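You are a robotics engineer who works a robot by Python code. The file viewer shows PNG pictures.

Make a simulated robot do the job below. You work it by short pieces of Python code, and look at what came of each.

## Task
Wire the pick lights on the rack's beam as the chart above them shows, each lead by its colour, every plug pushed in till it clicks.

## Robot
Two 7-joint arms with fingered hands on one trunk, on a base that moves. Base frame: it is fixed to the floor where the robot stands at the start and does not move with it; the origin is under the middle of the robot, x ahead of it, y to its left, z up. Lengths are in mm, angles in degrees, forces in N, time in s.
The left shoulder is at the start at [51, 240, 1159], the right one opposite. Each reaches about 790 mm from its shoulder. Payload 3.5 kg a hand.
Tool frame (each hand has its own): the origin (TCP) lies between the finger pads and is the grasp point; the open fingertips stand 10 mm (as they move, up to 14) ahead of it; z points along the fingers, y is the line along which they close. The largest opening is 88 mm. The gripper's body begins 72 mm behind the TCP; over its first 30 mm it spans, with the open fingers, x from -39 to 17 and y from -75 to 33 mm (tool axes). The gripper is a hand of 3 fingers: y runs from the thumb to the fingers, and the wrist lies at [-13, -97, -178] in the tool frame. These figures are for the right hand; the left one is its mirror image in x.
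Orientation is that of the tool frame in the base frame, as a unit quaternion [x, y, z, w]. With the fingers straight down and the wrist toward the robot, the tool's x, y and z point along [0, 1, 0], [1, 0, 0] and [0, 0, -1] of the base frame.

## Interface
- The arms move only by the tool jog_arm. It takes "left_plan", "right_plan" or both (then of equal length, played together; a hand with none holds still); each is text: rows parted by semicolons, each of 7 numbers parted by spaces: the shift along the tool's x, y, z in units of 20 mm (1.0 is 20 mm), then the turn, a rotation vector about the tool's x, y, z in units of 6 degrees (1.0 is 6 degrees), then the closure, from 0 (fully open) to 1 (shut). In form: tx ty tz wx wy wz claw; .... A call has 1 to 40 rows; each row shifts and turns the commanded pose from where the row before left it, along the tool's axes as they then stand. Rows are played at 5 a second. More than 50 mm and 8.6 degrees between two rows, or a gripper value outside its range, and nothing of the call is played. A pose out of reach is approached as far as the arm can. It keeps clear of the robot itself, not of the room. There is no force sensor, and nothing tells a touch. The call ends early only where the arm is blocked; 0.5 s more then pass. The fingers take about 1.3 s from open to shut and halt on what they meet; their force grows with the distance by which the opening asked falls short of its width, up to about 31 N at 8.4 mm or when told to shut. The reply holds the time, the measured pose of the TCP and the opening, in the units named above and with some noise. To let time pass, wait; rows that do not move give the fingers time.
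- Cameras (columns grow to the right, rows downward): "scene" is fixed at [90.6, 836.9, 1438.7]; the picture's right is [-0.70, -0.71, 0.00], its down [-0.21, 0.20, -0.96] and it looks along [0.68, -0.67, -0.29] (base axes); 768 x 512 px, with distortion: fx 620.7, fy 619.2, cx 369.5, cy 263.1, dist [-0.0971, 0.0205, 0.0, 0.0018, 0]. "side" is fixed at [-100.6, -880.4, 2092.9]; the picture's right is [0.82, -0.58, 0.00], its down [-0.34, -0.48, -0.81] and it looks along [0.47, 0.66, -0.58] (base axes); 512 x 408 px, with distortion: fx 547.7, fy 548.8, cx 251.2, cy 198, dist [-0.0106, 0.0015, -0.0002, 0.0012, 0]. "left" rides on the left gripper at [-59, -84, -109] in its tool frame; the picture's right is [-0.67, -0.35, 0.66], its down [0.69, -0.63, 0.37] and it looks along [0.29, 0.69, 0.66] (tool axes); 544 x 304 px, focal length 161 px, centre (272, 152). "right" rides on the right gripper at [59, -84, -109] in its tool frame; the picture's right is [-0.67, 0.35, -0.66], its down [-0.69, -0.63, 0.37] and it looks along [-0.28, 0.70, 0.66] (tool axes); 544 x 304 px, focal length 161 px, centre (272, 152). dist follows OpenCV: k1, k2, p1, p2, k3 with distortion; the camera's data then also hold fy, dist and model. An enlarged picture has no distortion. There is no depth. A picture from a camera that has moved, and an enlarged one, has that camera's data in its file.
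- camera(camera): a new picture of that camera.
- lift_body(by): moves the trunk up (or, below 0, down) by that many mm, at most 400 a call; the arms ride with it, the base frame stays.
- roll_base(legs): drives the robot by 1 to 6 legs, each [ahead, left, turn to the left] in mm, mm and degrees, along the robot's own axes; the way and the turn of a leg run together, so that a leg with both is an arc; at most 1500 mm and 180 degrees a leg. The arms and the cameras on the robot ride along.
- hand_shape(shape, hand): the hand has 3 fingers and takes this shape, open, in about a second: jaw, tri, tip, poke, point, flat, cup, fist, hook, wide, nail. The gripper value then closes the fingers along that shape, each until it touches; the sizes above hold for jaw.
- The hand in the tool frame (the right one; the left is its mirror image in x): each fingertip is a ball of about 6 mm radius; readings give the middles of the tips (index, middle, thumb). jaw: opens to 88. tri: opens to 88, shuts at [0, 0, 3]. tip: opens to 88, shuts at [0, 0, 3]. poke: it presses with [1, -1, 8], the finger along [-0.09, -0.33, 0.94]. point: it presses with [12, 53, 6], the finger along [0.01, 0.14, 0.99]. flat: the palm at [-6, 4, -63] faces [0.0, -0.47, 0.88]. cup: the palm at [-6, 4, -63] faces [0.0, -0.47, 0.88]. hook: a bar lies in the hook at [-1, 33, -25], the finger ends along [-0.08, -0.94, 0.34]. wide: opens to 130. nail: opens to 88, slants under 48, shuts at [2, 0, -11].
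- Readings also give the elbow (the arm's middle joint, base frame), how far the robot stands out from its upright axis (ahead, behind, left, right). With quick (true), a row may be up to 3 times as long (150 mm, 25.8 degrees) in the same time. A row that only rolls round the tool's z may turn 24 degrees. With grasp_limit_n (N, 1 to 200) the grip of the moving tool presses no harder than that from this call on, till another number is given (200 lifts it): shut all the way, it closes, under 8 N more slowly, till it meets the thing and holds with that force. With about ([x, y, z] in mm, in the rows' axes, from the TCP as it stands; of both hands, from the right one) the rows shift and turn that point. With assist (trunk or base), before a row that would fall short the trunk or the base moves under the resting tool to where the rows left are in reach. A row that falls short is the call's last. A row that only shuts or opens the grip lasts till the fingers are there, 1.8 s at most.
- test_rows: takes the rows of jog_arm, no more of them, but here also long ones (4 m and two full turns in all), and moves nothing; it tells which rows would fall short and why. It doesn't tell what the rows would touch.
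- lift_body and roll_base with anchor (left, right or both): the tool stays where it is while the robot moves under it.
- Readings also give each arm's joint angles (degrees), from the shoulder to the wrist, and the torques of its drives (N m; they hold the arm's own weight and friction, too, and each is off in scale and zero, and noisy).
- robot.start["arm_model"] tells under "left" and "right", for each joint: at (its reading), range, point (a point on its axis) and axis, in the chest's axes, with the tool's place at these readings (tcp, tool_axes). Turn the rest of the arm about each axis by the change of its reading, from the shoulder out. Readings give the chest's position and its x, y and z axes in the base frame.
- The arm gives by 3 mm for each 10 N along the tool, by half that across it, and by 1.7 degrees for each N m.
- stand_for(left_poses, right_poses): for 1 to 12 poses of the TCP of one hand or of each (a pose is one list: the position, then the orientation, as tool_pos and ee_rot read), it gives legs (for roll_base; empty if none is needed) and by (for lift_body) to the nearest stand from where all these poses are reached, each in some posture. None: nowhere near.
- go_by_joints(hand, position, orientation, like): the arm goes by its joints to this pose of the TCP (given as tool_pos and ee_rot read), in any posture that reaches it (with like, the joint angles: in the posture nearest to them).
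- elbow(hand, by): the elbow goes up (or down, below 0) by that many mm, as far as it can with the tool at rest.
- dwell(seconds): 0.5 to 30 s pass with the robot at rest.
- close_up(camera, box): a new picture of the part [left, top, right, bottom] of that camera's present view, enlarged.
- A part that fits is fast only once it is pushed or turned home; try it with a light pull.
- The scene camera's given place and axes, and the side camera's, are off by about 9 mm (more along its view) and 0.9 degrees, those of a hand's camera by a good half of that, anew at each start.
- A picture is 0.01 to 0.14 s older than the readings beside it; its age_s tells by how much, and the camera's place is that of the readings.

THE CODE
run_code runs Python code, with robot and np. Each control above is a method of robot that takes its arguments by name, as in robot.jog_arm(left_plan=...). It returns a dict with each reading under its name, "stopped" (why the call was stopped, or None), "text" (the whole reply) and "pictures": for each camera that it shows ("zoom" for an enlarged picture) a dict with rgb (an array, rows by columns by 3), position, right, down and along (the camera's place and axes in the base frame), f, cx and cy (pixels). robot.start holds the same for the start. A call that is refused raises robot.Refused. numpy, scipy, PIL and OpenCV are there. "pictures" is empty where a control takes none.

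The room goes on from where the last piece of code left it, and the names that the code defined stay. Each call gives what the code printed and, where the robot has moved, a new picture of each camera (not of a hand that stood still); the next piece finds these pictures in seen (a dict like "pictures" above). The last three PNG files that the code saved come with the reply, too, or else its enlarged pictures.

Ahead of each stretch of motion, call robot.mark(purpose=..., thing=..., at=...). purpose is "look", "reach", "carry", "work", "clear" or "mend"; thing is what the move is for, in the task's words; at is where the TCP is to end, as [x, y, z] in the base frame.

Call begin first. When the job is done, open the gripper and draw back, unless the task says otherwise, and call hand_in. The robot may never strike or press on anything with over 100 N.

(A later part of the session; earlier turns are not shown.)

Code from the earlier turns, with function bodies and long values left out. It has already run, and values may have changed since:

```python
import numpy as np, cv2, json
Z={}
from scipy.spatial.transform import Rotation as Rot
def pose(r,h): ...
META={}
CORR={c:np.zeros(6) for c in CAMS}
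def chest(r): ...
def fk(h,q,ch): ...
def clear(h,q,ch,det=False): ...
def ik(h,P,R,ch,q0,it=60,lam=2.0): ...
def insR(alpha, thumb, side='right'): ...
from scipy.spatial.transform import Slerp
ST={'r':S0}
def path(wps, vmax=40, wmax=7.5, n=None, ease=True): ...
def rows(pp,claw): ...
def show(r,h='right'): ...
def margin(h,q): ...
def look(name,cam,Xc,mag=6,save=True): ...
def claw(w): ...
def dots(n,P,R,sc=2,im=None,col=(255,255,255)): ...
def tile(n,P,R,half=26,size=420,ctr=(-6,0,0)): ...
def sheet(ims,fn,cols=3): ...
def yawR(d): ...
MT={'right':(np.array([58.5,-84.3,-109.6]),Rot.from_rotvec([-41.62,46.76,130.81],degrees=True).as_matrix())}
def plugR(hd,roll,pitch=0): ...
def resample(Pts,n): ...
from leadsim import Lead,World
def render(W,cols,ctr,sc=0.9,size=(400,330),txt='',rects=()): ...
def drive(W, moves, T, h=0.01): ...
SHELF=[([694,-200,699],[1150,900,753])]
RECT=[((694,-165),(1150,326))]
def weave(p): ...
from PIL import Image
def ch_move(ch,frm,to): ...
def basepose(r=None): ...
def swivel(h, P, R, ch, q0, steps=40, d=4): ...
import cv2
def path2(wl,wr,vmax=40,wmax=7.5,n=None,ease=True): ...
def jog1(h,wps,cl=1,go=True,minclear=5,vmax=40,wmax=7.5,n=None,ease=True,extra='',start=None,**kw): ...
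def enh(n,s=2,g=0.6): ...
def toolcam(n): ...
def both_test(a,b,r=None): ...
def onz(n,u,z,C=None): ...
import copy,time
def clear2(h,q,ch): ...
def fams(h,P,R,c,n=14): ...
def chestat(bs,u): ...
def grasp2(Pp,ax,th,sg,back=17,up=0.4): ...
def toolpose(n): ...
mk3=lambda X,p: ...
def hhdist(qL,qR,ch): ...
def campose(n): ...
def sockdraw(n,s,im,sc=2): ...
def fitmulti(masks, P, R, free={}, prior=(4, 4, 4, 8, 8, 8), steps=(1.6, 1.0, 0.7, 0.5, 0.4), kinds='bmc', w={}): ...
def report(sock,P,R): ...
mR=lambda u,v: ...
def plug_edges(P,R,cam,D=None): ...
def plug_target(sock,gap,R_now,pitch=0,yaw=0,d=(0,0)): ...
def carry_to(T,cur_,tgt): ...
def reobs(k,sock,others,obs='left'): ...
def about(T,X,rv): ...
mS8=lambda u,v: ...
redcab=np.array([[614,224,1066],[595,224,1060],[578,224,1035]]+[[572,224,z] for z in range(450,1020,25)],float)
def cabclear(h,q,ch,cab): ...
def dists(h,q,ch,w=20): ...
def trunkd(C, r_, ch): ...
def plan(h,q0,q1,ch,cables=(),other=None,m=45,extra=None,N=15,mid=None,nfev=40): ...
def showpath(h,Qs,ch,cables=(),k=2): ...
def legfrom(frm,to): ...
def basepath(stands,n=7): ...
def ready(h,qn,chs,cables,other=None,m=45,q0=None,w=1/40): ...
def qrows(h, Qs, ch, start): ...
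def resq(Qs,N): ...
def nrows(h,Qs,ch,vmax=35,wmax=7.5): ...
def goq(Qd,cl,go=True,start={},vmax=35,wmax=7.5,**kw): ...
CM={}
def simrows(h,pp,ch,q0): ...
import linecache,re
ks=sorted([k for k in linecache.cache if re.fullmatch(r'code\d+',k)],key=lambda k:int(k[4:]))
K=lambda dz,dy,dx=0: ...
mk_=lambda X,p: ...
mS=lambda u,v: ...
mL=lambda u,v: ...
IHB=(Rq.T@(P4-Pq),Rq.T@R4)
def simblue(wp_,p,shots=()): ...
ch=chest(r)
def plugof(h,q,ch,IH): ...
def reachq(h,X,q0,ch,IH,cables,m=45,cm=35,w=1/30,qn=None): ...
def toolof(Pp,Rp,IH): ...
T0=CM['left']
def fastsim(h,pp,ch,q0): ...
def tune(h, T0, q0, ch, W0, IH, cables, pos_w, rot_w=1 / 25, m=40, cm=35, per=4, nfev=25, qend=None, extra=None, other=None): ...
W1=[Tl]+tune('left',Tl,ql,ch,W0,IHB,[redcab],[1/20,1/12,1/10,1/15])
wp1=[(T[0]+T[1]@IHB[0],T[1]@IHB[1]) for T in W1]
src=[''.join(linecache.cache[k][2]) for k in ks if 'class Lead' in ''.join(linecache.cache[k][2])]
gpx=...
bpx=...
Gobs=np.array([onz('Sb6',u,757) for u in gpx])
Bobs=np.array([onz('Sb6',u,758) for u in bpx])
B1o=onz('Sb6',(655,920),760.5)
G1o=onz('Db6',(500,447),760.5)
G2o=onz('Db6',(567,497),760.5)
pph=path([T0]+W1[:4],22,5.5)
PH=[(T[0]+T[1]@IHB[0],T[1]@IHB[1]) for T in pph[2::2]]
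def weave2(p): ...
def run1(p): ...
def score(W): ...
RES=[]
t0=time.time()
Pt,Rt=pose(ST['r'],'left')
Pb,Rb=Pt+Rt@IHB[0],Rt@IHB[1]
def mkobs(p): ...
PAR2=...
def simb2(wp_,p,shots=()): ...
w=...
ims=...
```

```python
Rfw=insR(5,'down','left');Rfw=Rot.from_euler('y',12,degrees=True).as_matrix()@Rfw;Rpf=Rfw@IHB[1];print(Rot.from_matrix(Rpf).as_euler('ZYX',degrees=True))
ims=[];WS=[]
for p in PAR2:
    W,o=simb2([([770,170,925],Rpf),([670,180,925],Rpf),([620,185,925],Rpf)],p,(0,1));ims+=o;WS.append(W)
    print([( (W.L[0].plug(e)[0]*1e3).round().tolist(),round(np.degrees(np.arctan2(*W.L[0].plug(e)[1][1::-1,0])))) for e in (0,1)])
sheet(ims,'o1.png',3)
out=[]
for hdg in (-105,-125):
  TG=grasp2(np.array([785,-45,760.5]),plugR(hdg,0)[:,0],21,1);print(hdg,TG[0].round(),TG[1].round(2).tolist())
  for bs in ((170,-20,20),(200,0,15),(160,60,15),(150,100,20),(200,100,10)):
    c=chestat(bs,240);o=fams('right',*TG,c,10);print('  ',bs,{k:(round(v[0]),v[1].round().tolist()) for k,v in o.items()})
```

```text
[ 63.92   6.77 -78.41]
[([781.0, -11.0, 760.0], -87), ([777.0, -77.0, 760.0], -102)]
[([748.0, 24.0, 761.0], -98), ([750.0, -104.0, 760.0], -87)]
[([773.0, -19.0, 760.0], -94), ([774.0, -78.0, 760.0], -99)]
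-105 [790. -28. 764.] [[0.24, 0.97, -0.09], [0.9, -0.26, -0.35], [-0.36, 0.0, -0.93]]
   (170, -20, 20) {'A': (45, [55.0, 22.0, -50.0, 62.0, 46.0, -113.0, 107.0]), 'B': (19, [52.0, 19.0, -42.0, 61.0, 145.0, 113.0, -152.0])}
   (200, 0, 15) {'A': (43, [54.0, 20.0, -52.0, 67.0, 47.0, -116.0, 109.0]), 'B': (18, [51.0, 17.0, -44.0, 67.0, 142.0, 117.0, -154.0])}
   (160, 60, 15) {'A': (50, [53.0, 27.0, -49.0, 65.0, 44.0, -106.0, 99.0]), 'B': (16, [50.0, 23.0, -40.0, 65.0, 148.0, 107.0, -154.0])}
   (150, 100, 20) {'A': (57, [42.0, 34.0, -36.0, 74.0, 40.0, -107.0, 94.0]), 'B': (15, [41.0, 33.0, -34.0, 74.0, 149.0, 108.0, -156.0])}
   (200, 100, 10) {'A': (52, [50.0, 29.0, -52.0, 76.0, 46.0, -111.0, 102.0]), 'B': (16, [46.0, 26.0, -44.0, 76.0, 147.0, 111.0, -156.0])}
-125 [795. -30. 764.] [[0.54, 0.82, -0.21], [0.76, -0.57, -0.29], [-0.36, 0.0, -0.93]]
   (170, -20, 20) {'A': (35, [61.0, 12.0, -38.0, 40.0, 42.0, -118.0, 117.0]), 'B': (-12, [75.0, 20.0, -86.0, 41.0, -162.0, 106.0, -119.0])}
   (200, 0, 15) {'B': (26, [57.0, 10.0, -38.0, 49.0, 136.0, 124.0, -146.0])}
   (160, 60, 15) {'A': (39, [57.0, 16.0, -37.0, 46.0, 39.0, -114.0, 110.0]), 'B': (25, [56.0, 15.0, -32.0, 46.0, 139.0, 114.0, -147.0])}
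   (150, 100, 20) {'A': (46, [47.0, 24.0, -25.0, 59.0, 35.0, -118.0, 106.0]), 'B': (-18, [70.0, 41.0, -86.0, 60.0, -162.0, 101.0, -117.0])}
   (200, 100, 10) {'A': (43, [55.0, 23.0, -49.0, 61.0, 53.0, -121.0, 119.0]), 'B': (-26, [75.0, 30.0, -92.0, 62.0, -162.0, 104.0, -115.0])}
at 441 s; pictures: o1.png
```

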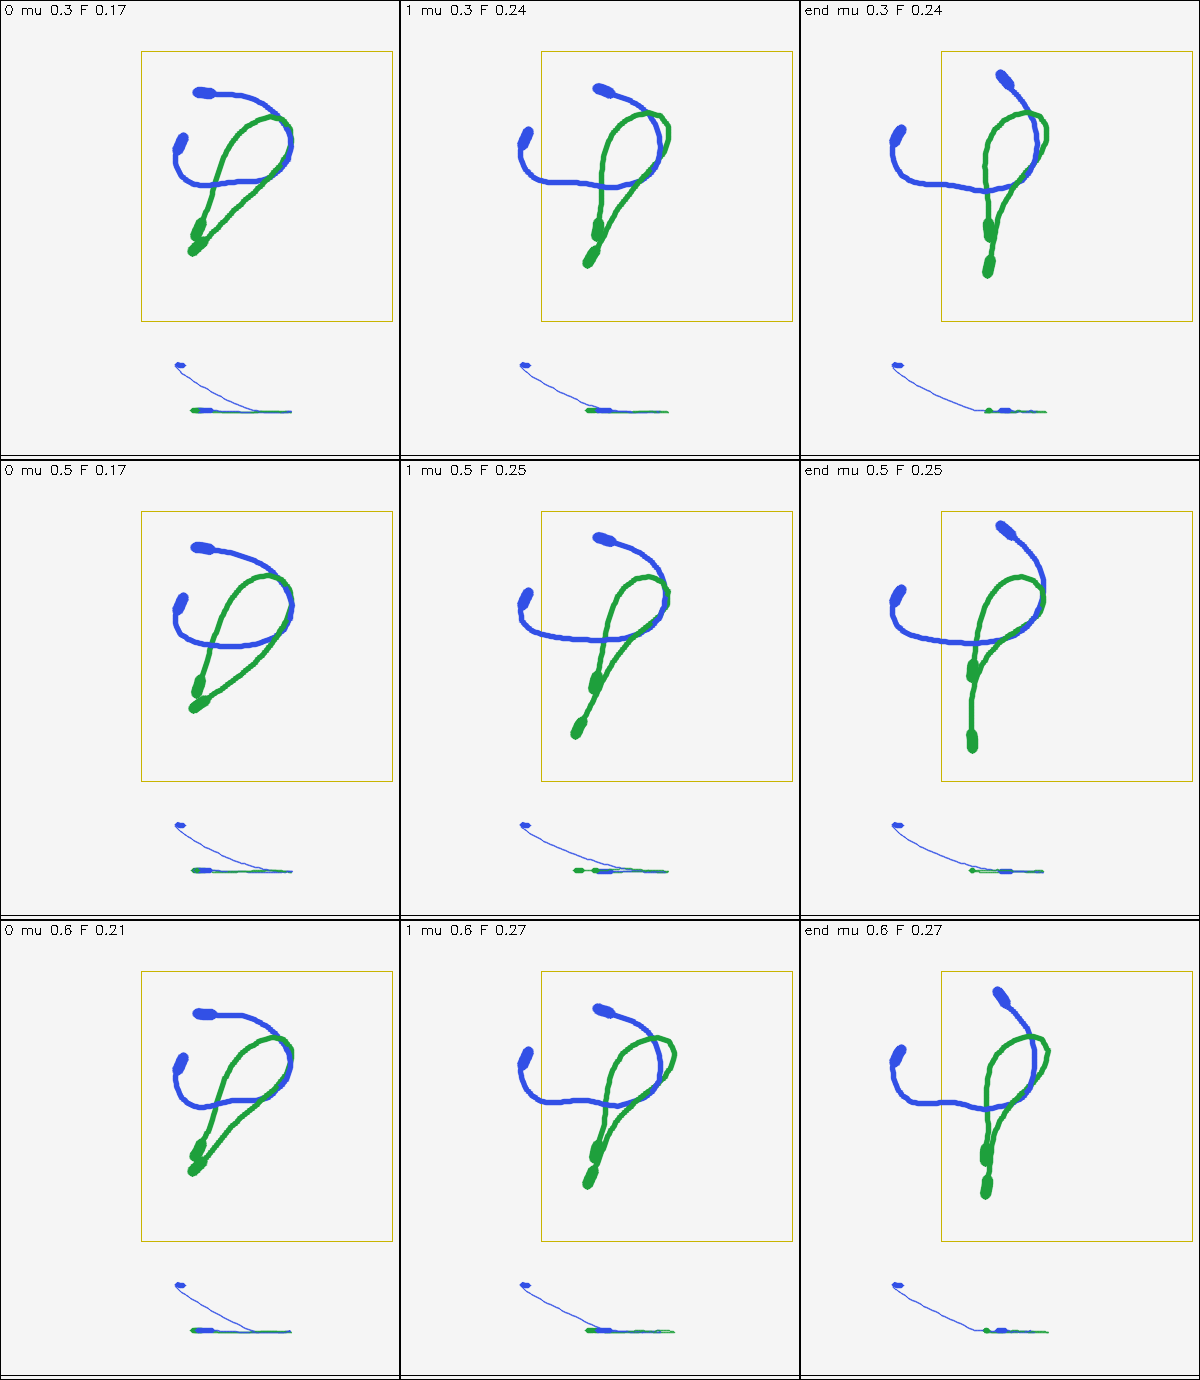

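```python
r=ST['r'];ch=chest(r);qL=np.array(r['left_joint angles']);qR=np.array(r['right_joint angles']);b0=basepose();T0=CM['left']
def Rdown(yaw,pit,roll=0): return yawR(yaw)@Rot.from_euler('y',pit,degrees=True).as_matrix()@Rot.from_euler('x',roll,degrees=True).as_matrix()@insR(0,'down','left')
def anchored(h,T,q0,stands,ch0,b0,n=8):
    q=np.array(q0,float);out=[]
    for b in basepath(stands,n):
        c=ch_move(ch0,b0,b);q,ok=ik(h,*T,c,q);out.append((b,c,q,ok))
    return out
S2=np.array([165,50,15.])
for yaw,pit,roll in ((15,25,0),(5,30,0),(0,20,0),(10,35,20),(10,35,-20),(0,40,0)):
    Te=(np.array([742,150,915.]),Rdown(yaw,pit,roll));Tm=(np.array([775,215,925.]),Slerp([0,1],Rot.from_matrix([T0[1],Te[1]]))(.4).as_matrix())
    pp=path([T0,Tm,Te],24,6);Qs=simrows('left',pp,ch,qL);A=anchored('left',Te,Qs[-1],[b0,S2],ch,b0)
    print((yaw,pit,roll),len(pp),Qs[-1].round(),'room',round(min(dists('left',q,ch,12)[2].min() for q in Qs)),'cab',round(min(cabclear('left',q,ch,redcab) for q in Qs)),'mar',round(min(margin('left',q) for q in Qs)),'| anch',A[-1][2].round(),all(a[3] for a in A),'cab',round(min(cabclear('left',a[2],a[1],redcab) for a in A)),'room',round(min(clear('left',a[2],a[1]) for a in A)),'mar',round(min(margin('left',a[2]) for a in A)),'q6',round(min(a[2][5] for a in A)),'hh',round(min(hhdist(a[2],qR,a[1]) for a in A)),'R room',round(min(dists('right',qR,a[1])[2].min() for a in A)))
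```

```text
(15, 25, 0) 12 [ -7.  58. -28. 123.  87.  78. -92.] room 43 cab 36 mar 21 | anch [  41.    2.  -52.   76.   85.   71. -106.] True cab 61 room 67 mar 21 q6 71 hh 65 R room 43
(5, 30, 0) 14 [-11.  66. -24. 125.  95.  65. -80.] room 43 cab 34 mar 19 | anch [  40.    9.  -51.   84.  101.   59. -108.] True cab 34 room 63 mar 19 q6 59 hh 82 R room 43
(0, 20, 0) 15 [ -8.  67. -31. 117.  75.  71. -65.] room 43 cab 17 mar 22 | anch [ 40.  11. -53.  79.  83.  55. -86.] True cab 17 room 70 mar 27 q6 55 hh 90 R room 43
(10, 35, 20) 14 [-13.  72. -21. 127. 106.  55. -93.] room 43 cab 19 mar 16 | anch [  44.   14.  -53.   89.  119.   56. -131.] True cab 18 room 61 mar 17 q6 55 hh 98 R room 43
(10, 35, -20) 13 [ -9.  52. -20. 129. 106.  78. -94.] room 43 cab 36 mar 15 | anch [  41.   -2.  -48.   79.   96.   79. -107.] True cab 69 room 62 mar 15 q6 78 hh 75 R room 43
(0, 40, 0) 15 [-16.  68. -14. 128. 116.  49. -84.] room 43 cab 16 mar 15 | anch [  44.   14.  -51.   90.  124.   59. -121.] True cab 16 room 59 mar 16 q6 49 hh 99 R room 43
at 441 s; pictures: none, as the robot has not moved
```

```python
Te=(np.array([742,150,915.]),Rdown(15,25,0));Tm=(np.array([775,215,925.]),Slerp([0,1],Rot.from_matrix([T0[1],Te[1]]))(.4).as_matrix())
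r=jog1('left',[Tm,Te],cl=1,vmax=22,wmax=6,minclear=20,start=T0)
if r:
    CM['left']=Te;ch=chest(r);qL=np.array(r['left_joint angles'])
    A=anchored('left',pose(r,'left'),qL,[basepose(),S2],ch,basepose())
    for a in A:print(a[0].round(),a[2].round(),round(cabclear('left',a[2],a[1],redcab)),clear('left',a[2],a[1],True),clear('right',qR,a[1],True),fk('right',qR,a[1])[0].round())
    look('Sb7','scene',[850,100,760],3)
```

```text
11 rows; room (64, 19, 'lights', 8) margin 21 q [ -7.  58. -28. 123.  87.  78. -92.]
t 443.7 stopped None | left [740.6 151.6 915. ] open 12.7 q [-7.9, 58.7, -27.9, 123.3, 87.3, 78.0, -90.9] elbow [341.4, 297.1, 993.9] clear (65, 19, 'lights')
   err [-1.4  1.6  0. ] [-0.03  0.15 -0.17] [[-6.2, 11.4, 3.2], [8.7, 13.6, 3.7], [-1.4, -10.1, 2.2]]
[ 282. -190.   -5.] [ -8.  58. -28. 123.  87.  78. -91.] 59 (67, 19, 'lights') (194, 19, 'post') [ 624. -397.  807.]
[ 270. -153.   -2.] [  1.  50. -33. 122.  89.  75. -99.] 59 (66, 19, 'lights') (143, 19, 'post') [ 622. -343.  807.]
[ 257. -117.    1.] [   9.   42.  -37.  118.   89.   74. -105.] 59 (66, 19, 'lights') (97, 19, 'post') [ 618. -290.  807.]
[242. -82.   4.] [  15.   34.  -41.  113.   89.   73. -109.] 59 (66, 19, 'lights') (62, 19, 'post') [ 611. -236.  807.]
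[225. -48.   6.] [  22.   26.  -45.  107.   89.   72. -111.] 59 (66, 19, 'lights') (58, 19, 'post') [ 602. -183.  807.]
[207. -14.   9.] [  28.   18.  -47.   98.   88.   72. -112.] 59 (66, 19, 'lights') (71, 19, 'post') [ 590. -131.  807.]
[187.  18.  12.] [  34.   10.  -50.   88.   87.   71. -110.] 59 (66, 19, 'lights') (105, 19, 'post') [575. -79. 807.]
[165.  50.  15.] [  40.    2.  -52.   76.   86.   71. -106.] 59 (66, 19, 'lights') (136, 14, 'post') [558. -28. 807.]
at 444 s; pictures: scene, left, side, Sb7.png
```

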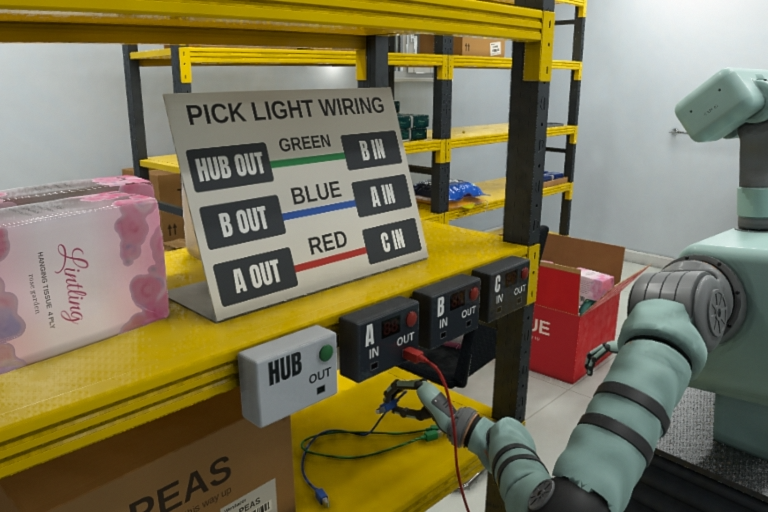

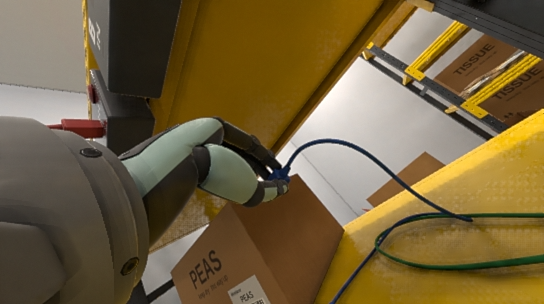

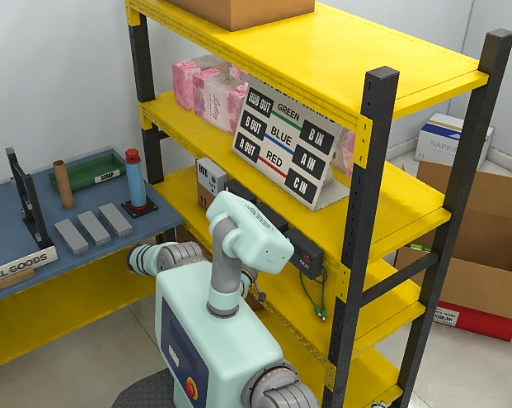

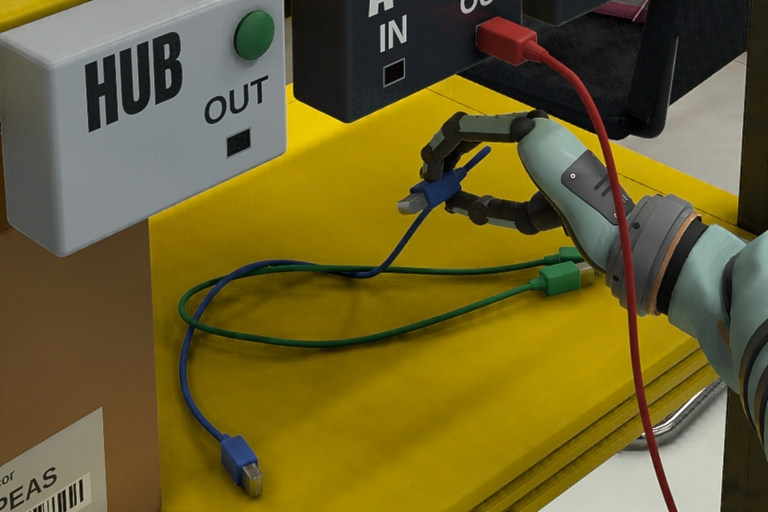

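```python
Pt,Rt=pose(ST['r'],'left');look('Lb7','left',Pt,6);look('Sb8','scene',Pt,6)
Pq,Rq=toolpose('Lb7');Pb,Rb=Pq+Rq@IHB[0],Rq@IHB[1]
Image.fromarray(dots('Lb7',Pb,Rb)).save('o1.png');Image.fromarray(tile('Sb8',Pb,Rb,40,700)).save('o2.png')
```

```text
at 445 s; pictures: Sb8.png, o1.png, o2.png
```

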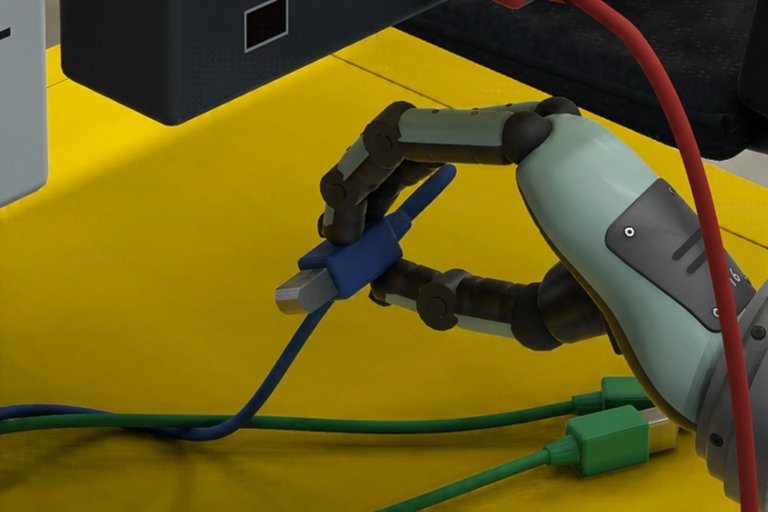

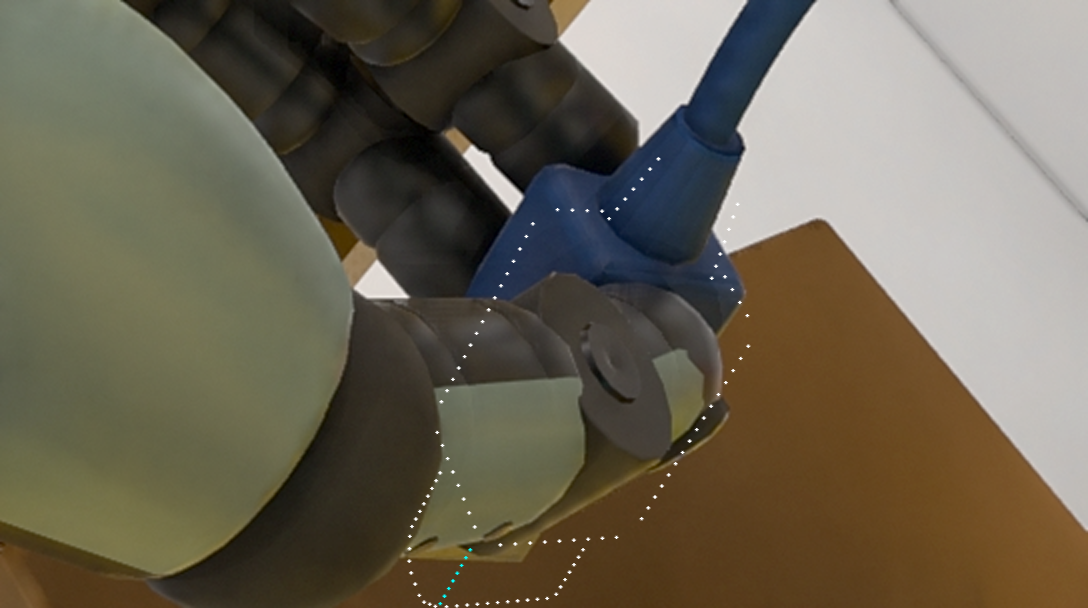

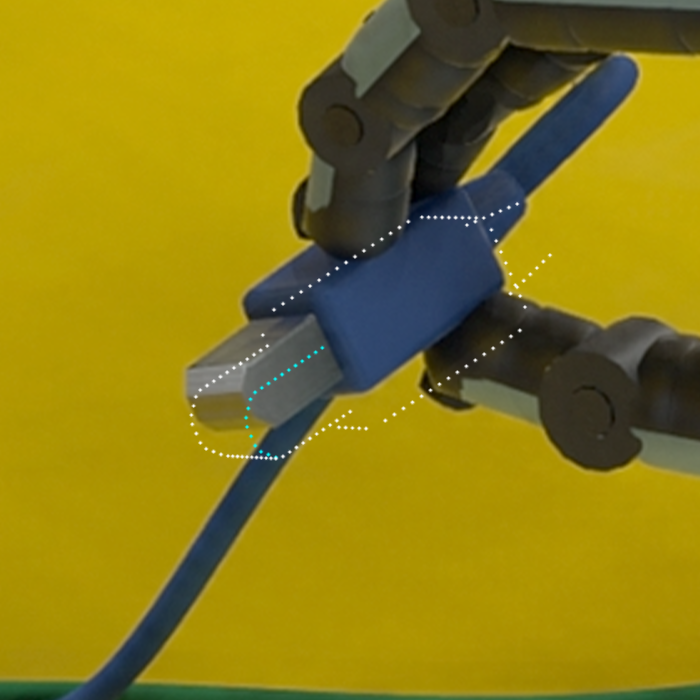

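```python
def polymask(polys,sc=1):
    P=[np.array(p,np.float32)/sc for p in polys]
    return lambda u,v:any(cv2.pointPolygonTest(p,(float(u),float(v)),False)>=0 for p in P)
MLown=polymask([[(0,0),(560,0),(645,120),(630,168),(560,160),(520,195),(465,292),(540,268),(660,280),(725,340),(735,430),(650,480),(530,545),(400,555),(150,608),(0,608)]],2)
mS=polymask([[(315,190),(400,190),(372,222),(366,245),(325,248)]])
(P4,R4),per,info,x=fitmulti({'Sb8':mS,'Lb7':MLown},Pb+Rq@[0,3,0],Rb,free={'Sb8':2},prior=(3,3,3,10,10,10),kinds='bmck',steps=(2.5,1.6,1,.7,.5,.4))
IHB2=(Rq.T@(P4-Pq),Rq.T@R4);print(info,x,'in tool',IHB2[0],IHB2[1],'change',np.degrees(Rot.from_matrix(IHB2[1]@IHB[1].T).as_rotvec()))
Image.fromarray(np.hstack([tile('Lb7',*per['Lb7'],30,600),tile('Sb8',*per['Sb8'],35,600)])).save('o1.png')
for t in ST['r']['left_fingertips']:print(IHB2[1].T@(np.array(t)-IHB2[0]))
```

```text
{'Sb8': (113, 0.07), 'Lb7': (44, 0.05)} [ 0.01 -1.53  0.29  1.7  -5.53  1.05 -0.17 -0.03 -0.81] in tool [15.84  1.6  12.66] [[ 0.96 -0.02  0.28]
 [-0.04 -1.    0.05]
 [ 0.28 -0.06 -0.96]] change [ 2.07  5.5  -0.21]
[-24.18  -8.7    3.32]
[ -9.83 -11.29   7.14]
[-19.    12.7    4.61]
at 445 s; pictures: o1.png
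```

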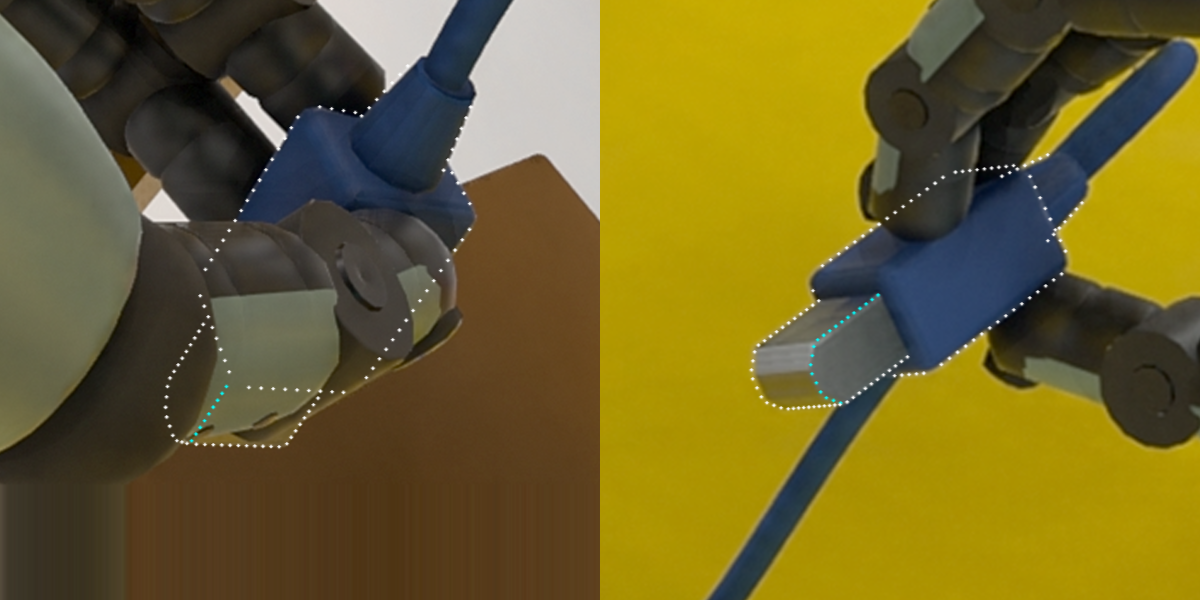

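```python
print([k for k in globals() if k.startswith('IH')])
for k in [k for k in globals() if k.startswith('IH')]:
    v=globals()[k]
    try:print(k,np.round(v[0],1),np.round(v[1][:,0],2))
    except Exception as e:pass
print(toolpose('Lb4')[0],META['Lb4']['r']['left_tool_pos'],toolpose('Lb7')[0],META['Lb7']['r']['left_tool_pos'])
print([k for k in Z if k[0]=='H'],CORR,MT.keys())
hs=[k for k in Z if k[0]=='H']
print([(k,META[k]['r']['right_fingertips']) for k in hs[-12:]])
```

```text
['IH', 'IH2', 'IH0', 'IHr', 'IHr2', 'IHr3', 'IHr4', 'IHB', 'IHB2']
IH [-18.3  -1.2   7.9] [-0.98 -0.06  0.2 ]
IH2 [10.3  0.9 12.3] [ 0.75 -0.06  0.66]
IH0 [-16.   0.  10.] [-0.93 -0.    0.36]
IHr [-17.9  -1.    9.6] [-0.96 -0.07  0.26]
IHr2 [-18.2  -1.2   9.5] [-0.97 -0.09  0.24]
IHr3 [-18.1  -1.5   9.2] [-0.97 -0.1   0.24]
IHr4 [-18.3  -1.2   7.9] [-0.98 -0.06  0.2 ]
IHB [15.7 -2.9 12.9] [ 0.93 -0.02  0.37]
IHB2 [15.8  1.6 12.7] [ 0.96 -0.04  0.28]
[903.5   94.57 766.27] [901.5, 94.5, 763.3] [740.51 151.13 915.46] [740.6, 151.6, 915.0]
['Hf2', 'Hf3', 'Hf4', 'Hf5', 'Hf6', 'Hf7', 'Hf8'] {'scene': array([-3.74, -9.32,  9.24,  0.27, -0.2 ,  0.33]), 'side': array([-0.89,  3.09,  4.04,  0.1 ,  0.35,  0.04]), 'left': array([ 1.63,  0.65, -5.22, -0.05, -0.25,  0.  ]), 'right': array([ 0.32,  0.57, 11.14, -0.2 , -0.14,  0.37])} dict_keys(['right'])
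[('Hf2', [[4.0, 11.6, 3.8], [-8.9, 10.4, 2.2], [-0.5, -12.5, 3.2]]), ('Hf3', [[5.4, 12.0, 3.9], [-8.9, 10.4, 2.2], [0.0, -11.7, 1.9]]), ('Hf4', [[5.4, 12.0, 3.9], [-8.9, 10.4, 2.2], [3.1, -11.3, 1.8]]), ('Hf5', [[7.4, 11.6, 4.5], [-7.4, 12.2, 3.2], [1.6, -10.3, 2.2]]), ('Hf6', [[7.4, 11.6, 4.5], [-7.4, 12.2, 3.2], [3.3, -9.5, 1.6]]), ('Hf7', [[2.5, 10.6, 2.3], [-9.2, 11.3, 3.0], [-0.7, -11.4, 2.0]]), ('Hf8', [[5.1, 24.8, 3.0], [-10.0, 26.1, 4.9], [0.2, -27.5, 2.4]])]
at 445 s; pictures: none, as the robot has not moved
```

```python
def reproj(n,m):
    # warp picture n into the view of m (same camera, tool frame)
    a,b=toolcam(n),toolcam(m);K=lambda p:np.array([[p['f'],0,p['cx']],[0,p['f'],p['cy']],[0,0,1]]);Rr=lambda p:np.stack([p['right'],p['down'],p['along']],1)
    a0,b0_=Z[n],Z[m];Pa,Ra=toolpose(n);Pm,Rm=toolpose(m);H=K(b0_)@(Rm.T@Rr(b0_)).T@(Ra.T@Rr(a0))@np.linalg.inv(K(a0))
    return cv2.warpPerspective(a0['rgb'],H,b0_['rgb'].shape[1::-1],flags=cv2.INTER_CUBIC)
ims=[]
for n in ('Lb4','Lb5','Lb7'):
    im=reproj(n,'Lb7')[:,180:420];im=(255*(im/255.)**0.6).astype(np.uint8);im=cv2.resize(im,None,fx=2.2,fy=2.2,interpolation=cv2.INTER_CUBIC)
    for y in range(0,660,60):cv2.line(im,(0,y),(528,y),(255,0,0),1)
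    for x in range(0,528,60):cv2.line(im,(x,0),(x,668),(255,0,0),1)
    ims.append(im)
Image.fromarray(np.hstack(ims)).save('o1.png')
Image.fromarray(np.hstack([enh('Hf2',1.4)[:,::-1],enh('Hf7',1.4)[:,::-1]])).save('o2.png')
```

```text
at 445 s; pictures: o1.png, o2.png
```

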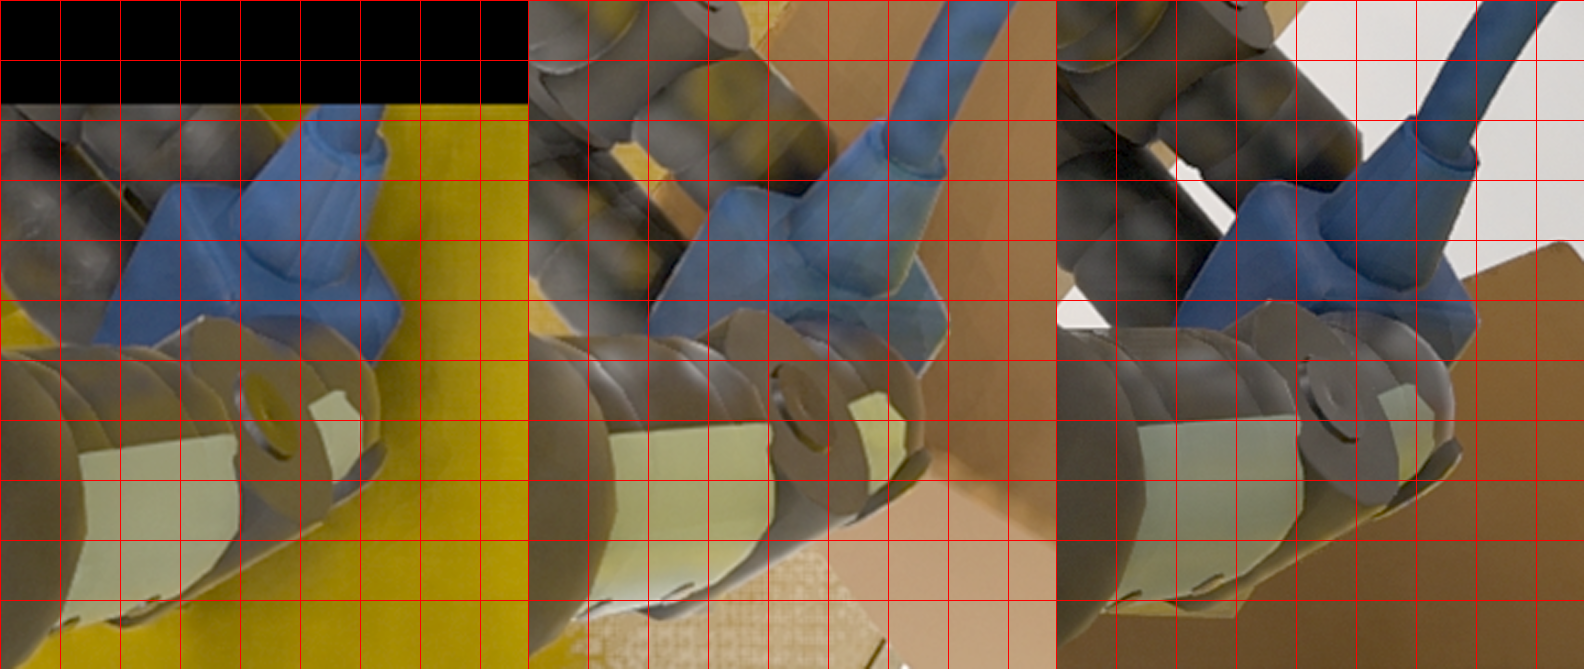

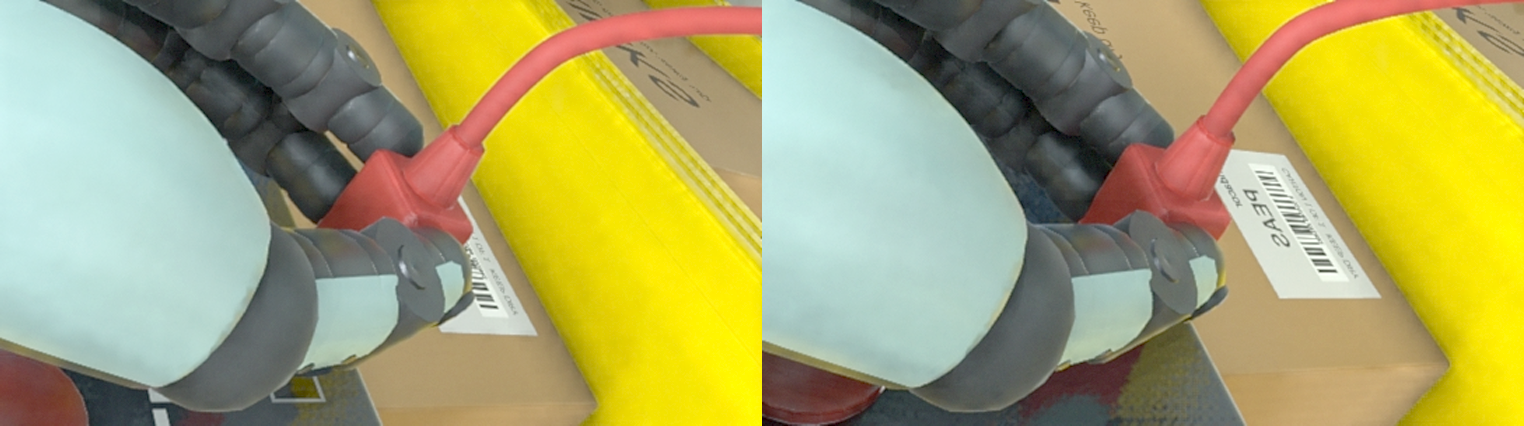

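```python
IHB=IHB2
robot.mark(purpose='reach',thing="green lead's plug, so that the blue lead cannot drag it off the shelf",at=[782.,-50.,764.])
r=robot.roll_base(legs=[legfrom(basepose(),S2)],anchor='left');show(r,'left');show(r,'right');print(basepose(),r['trunk travel left (down, up)'],r['left_fingertips'])
look('Sb9','scene',[830,80,760],3)
```

```text
t 450.6 stopped None | left [741.9 150.  914.4] open 12.1 q [39.4, 2.1, -50.9, 77.1, 84.7, 70.3, -106.6] elbow [327.8, 302.3, 912.0] clear (64, 19, 'lights')
t 450.6 stopped None | right [560.9 -31.3 803.7] open 39.3 q [-4.6, 54.8, -27.4, 126.1, 40.2, -24.4, 23.7] elbow [314.7, -409.4, 975.3] clear (134, 14, 'post')
[163.   47.8  15.1] [-240.0, 215.0] [[-5.4, 12.4, 2.9], [9.2, 12.3, 2.9], [-2.1, -10.1, 2.9]]
at 451 s; pictures: scene, right, side, Sb9.png
```

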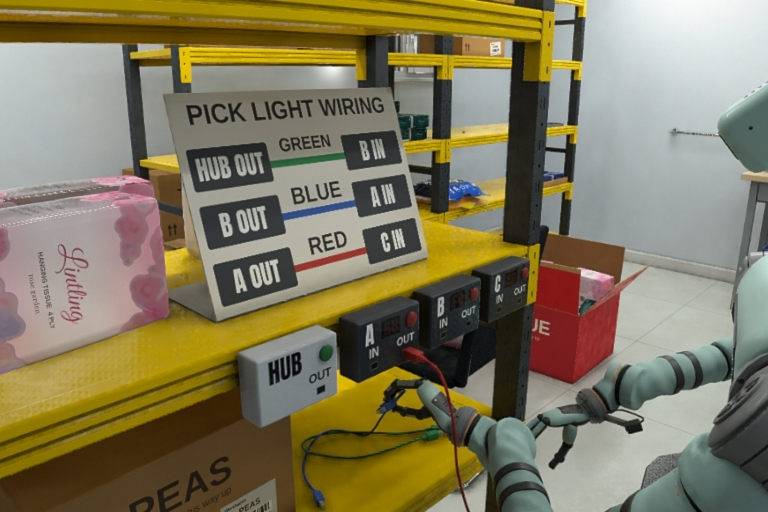

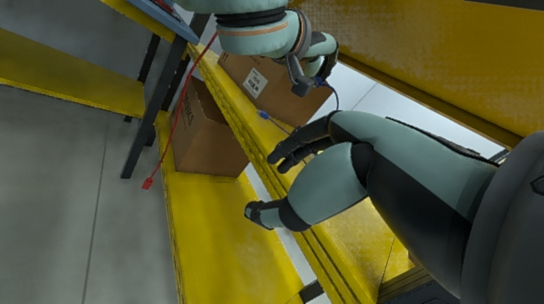

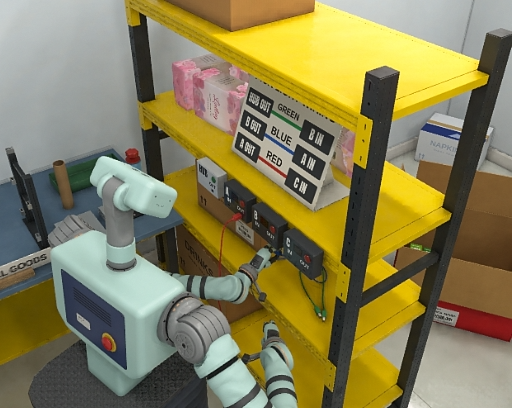

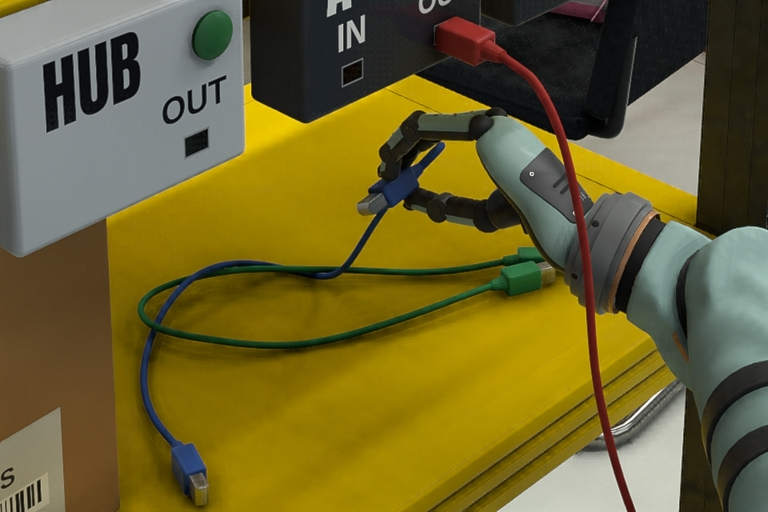

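```python
r=ST['r'];ch=chest(r);qL=np.array(r['left_joint angles']);qR=np.array(r['right_joint angles']);TL=pose(r,'left');TR=pose(r,'right')
TG=grasp2(np.array([775,-65,760.5]),plugR(-103,0)[:,0],21,1)
S=swivel('right',*TG,ch,[53,27,-49,65,44,-106,99],14,5);S.sort(key=lambda q:q[1])
for q in S[::3]:print(q.round(),fk('right',q,ch)[2][3].round(),round(margin('right',q)),clear('right',q,ch,True),round(clear2('right',q,ch)))
TL1=(np.array([632,152,915.]),Rdown(-8,22,0))
sl=Slerp([0,1],Rot.from_matrix([TR[1],TG[1]]))
TR1=(np.array([700,-45,815.]),sl(0.75).as_matrix())
a,b=path2([TL,TL1],[TR,(np.array([630,-42,818.]),sl(0.38).as_matrix()),TR1],20,6)
both_test(a,b);QR=simrows('right',b+path([TR1,(TG[0]+[-3,3,25],TG[1]),TG],20,6)[1:],ch,qR);QLs=simrows('left',a,ch,qL)
showpath('right',QR,ch,[redcab],2);print([round(clear2('right',q,ch)) for q in QR]);showpath('left',QLs,ch,[redcab],3);print('hh',[round(hhdist(QLs[min(i,len(QLs)-1)],q,ch)) for i,q in enumerate(QR)])
```

```text
[  38.    6.   -9.   72.    5. -103.   70.] [ 454. -128.  915.] 29 (44, 19, 'shelf') 62
[  39.   11.  -17.   72.   14. -106.   76.] [ 467. -148.  921.] 34 (44, 19, 'shelf') 62
[  41.   17.  -25.   72.   22. -109.   83.] [ 482. -166.  932.] 40 (44, 19, 'shelf') 62
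[  43.   22.  -33.   72.   31. -110.   90.] [ 497. -182.  946.] 45 (44, 19, 'shelf') 62
[  47.   27.  -42.   73.   39. -110.   96.] [ 514. -195.  964.] 50 (44, 19, 'shelf') 62
[  51.   31.  -52.   73.   47. -109.  102.] [ 530. -203.  986.] 54 (44, 19, 'shelf') 52
[  56.   34.  -62.   73.   54. -106.  107.] [ 545. -208. 1010.] 57 (37, 8, 'lights') 37
[  62.   37.  -73.   73.   60. -102.  112.] [ 560. -207. 1035.] 60 (20, 8, 'lights') 20
[ 77.  38. -98.  73.  72. -90. 119.] [ 584. -186. 1094.] 49 (-16, 8, 'lights') -16
[ 71.  38. -87.  73.  67. -96. 116.] [ 575. -198. 1070.] 56 (-1, 8, 'lights') -1
12 rows; room (27, 12, 'lights', 'R', 12) hand-hand 61 margin 16 qL [ 29.  26. -61. 106.  88.  56. -94.] qR [  22.   18.  -18.  110.   26. -110.   69.]
   [ -4  55 -28 125  41 -24  23] [561. -31. 804.] z [ 0.1  0.4 -0.9] room 120 body 115 [226]
   [ -4  50 -23 127  39 -36  30] [575. -34. 808.] z [ 0.2  0.4 -0.9] room 108 body 121 [229]
   [ -1  42 -20 128  36 -56  41] [602. -39. 815.] z [ 0.2  0.3 -1. ] room 88 body 141 [239]
   [  5  35 -19 127  34 -75  52] [629. -42. 818.] z [ 0.2  0.1 -1. ] room 70 body 143 [245]
   [ 11  29 -19 123  32 -92  60] [657. -44. 818.] z [ 0.1 -0.  -1. ] room 56 body 139 [211]
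   [  18   22  -19  115   29 -105   66] [684. -45. 817.] z [ 0.1 -0.1 -1. ] room 41 body 132 [182]
   [  22   18  -18  110   26 -110   69] [700. -45. 815.] z [ 0.1 -0.2 -1. ] room 27 body 131 [171]
   [  29   16  -17   98   24 -112   71] [737. -45. 811.] z [ 0.  -0.2 -1. ] room 12 body 151 [170]
   [  37   14  -17   84   20 -112   75] [769. -44. 798.] z [-0.  -0.3 -0.9] room 26 body 173 [179]
   [  40   13  -19   74   17 -109   79] [779. -46. 774.] z [-0.1 -0.3 -0.9] room 7 body 183 [181]
[131, 129, 124, 118, 112, 106, 95, 82, 69, 55, 41, 32, 27, 19, 12, 17, 26, 36, 52, 62]
   [  40    2  -51   76   84   70 -106] [742. 150. 914.] z [ 0.9  0.2 -0.4] room 67 body 120 [62]
   [  36    7  -53   84   86   67 -105] [719. 150. 915.] z [ 0.9  0.2 -0.4] room 68 body 108 [45]
   [  33   14  -56   94   88   62 -103] [687. 151. 915.] z [ 0.9  0.1 -0.4] room 68 body 100 [30]
   [ 31  21 -59 101  89  58 -98] [655. 152. 915.] z [ 0.9 -0.1 -0.4] room 73 body 102 [31]
   [ 29  26 -61 106  88  56 -94] [632. 152. 915.] z [ 0.9 -0.1 -0.4] room 76 body 103 [39]
hh [66, 63, 61, 64, 74, 89, 83, 69, 63, 65, 76, 90, 91, 90, 94, 101, 99, 96, 100, 102]
at 451 s; pictures: none, as the robot has not moved
```

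```python
pf=Rot.from_euler('y',-12,degrees=True).as_matrix()
TR1=(np.array([705,-48,800.]),pf@sl(0.72).as_matrix())
a,b=path2([TL,TL1],[TR,(np.array([632,-42,805.]),Rot.from_euler('y',-7,degrees=True).as_matrix()@sl(0.36).as_matrix()),TR1],20,6)
w,hh=both_test(a,b)
if w>35 and hh>45:
    L=dict(left_plan=rows(a,1),right_plan=rows(b,np.linspace(claw(40),claw(28),len(b))[1:]));t=robot.test_rows(**L)['text']
    if 'fall short' not in t:
        r=robot.jog_arm(**L);show(r,'left');show(r,'right');CM['left']=TL1;CM['right']=TR1
        look('Sg3','scene',[820,60,760],3);look('Dg3','side',[780,-40,760],6);look('Rg3','right',[780,-40,760],3)
    else:print(t)
```

```text
11 rows; room (67, 19, 'lights', 'L', 0) hand-hand 58 margin 17 qL [ 29.  26. -61. 106.  88.  56. -94.] qR [ 12.  11. -15. 111.   2. -85.  55.]
t 453.3 stopped None | left [631.4 154.2 916.8] open 12.2 q [28.4, 25.8, -60.0, 107.2, 88.7, 54.8, -95.0] elbow [253.2, 416.7, 904.5] clear (83, 19, 'lights')
t 453.3 stopped None | right [704.6 -46.8 798.5] open 28.9 q [12.1, 12.6, -16.1, 111.6, 2.5, -86.1, 56.5] elbow [343.3, -209.6, 865.6] clear (78, 12, 'lights')
at 453 s; pictures: scene, right, left, side, Sg3.png, Dg3.png, Rg3.png
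```

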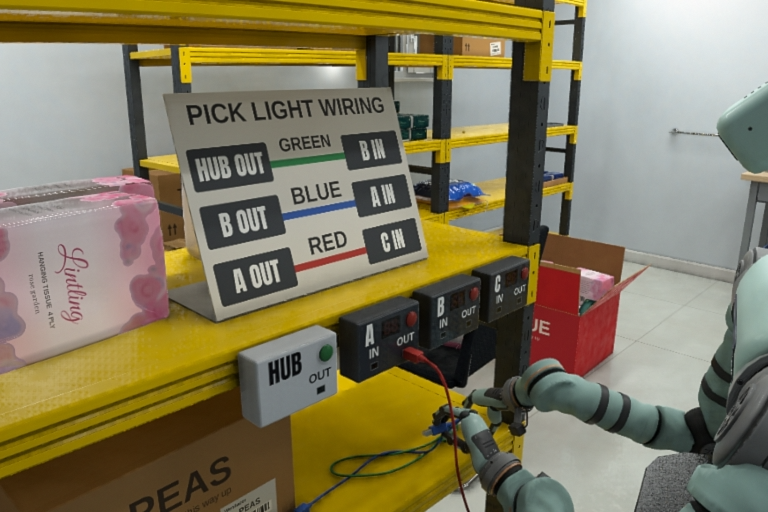

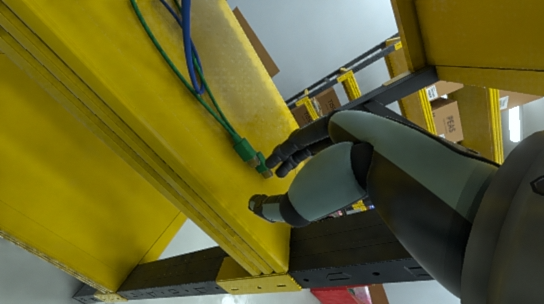

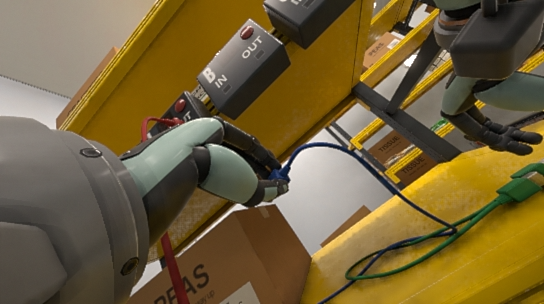

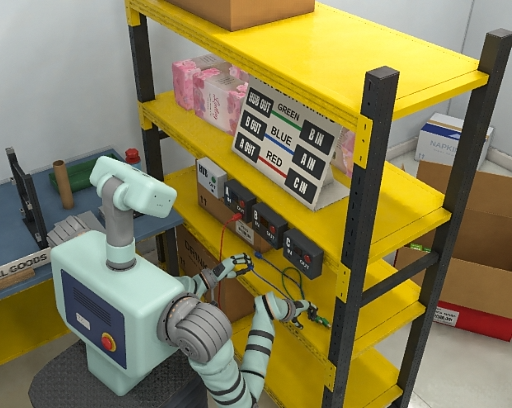

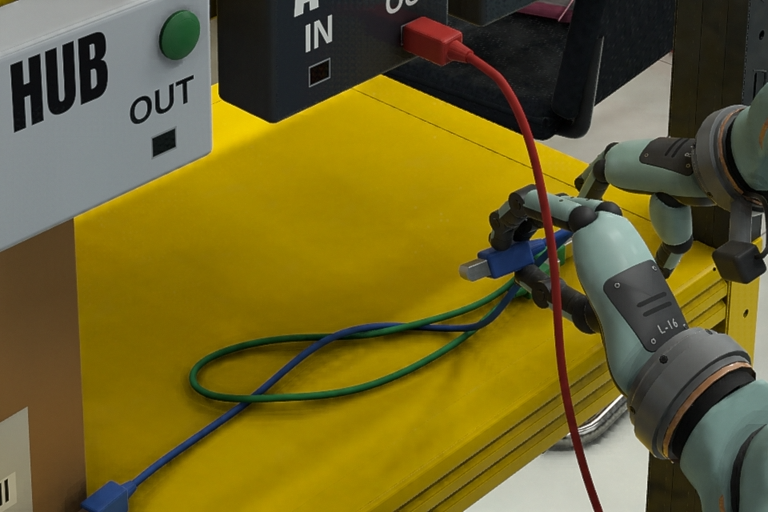

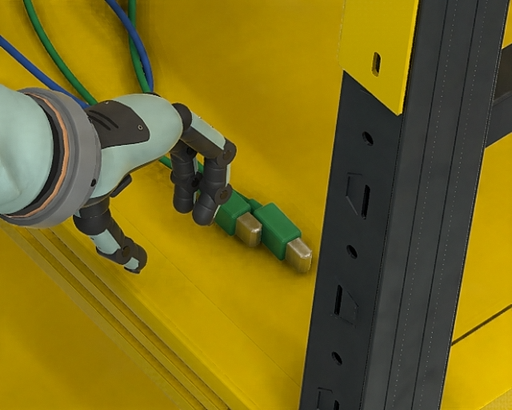

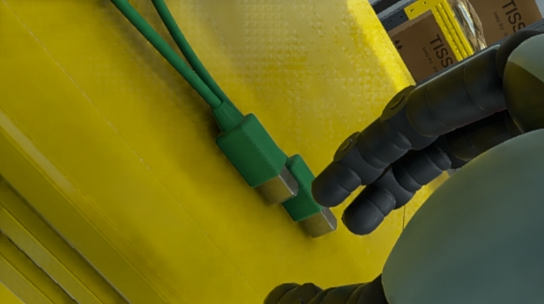

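```python
look('Rg4','right',[770,-50,760],6,save=False);look('Lg4','left',[770,-50,760],6,save=False)
a2=onz('Dg3',(2*288,2*243),762);a1=onz('Dg3',(2*241,2*220),762);print(a2,onz('Dg3',(2*302,2*260),762),a1,onz('Dg3',(2*253,2*236),762))
Image.fromarray(enh('Rg4')).save('o1.png');Image.fromarray(enh('Lg4')).save('o2.png');Image.fromarray(enh('Dg3',3)[450:950,550:1050]).save('o3.png')
```

```text
[774.7 -69.6 762. ] [772.9 -82.4 762. ] [765.1 -43.5 762. ] [762.9 -55.4 762. ]
at 453 s; pictures: o1.png, o2.png, o3.png
```

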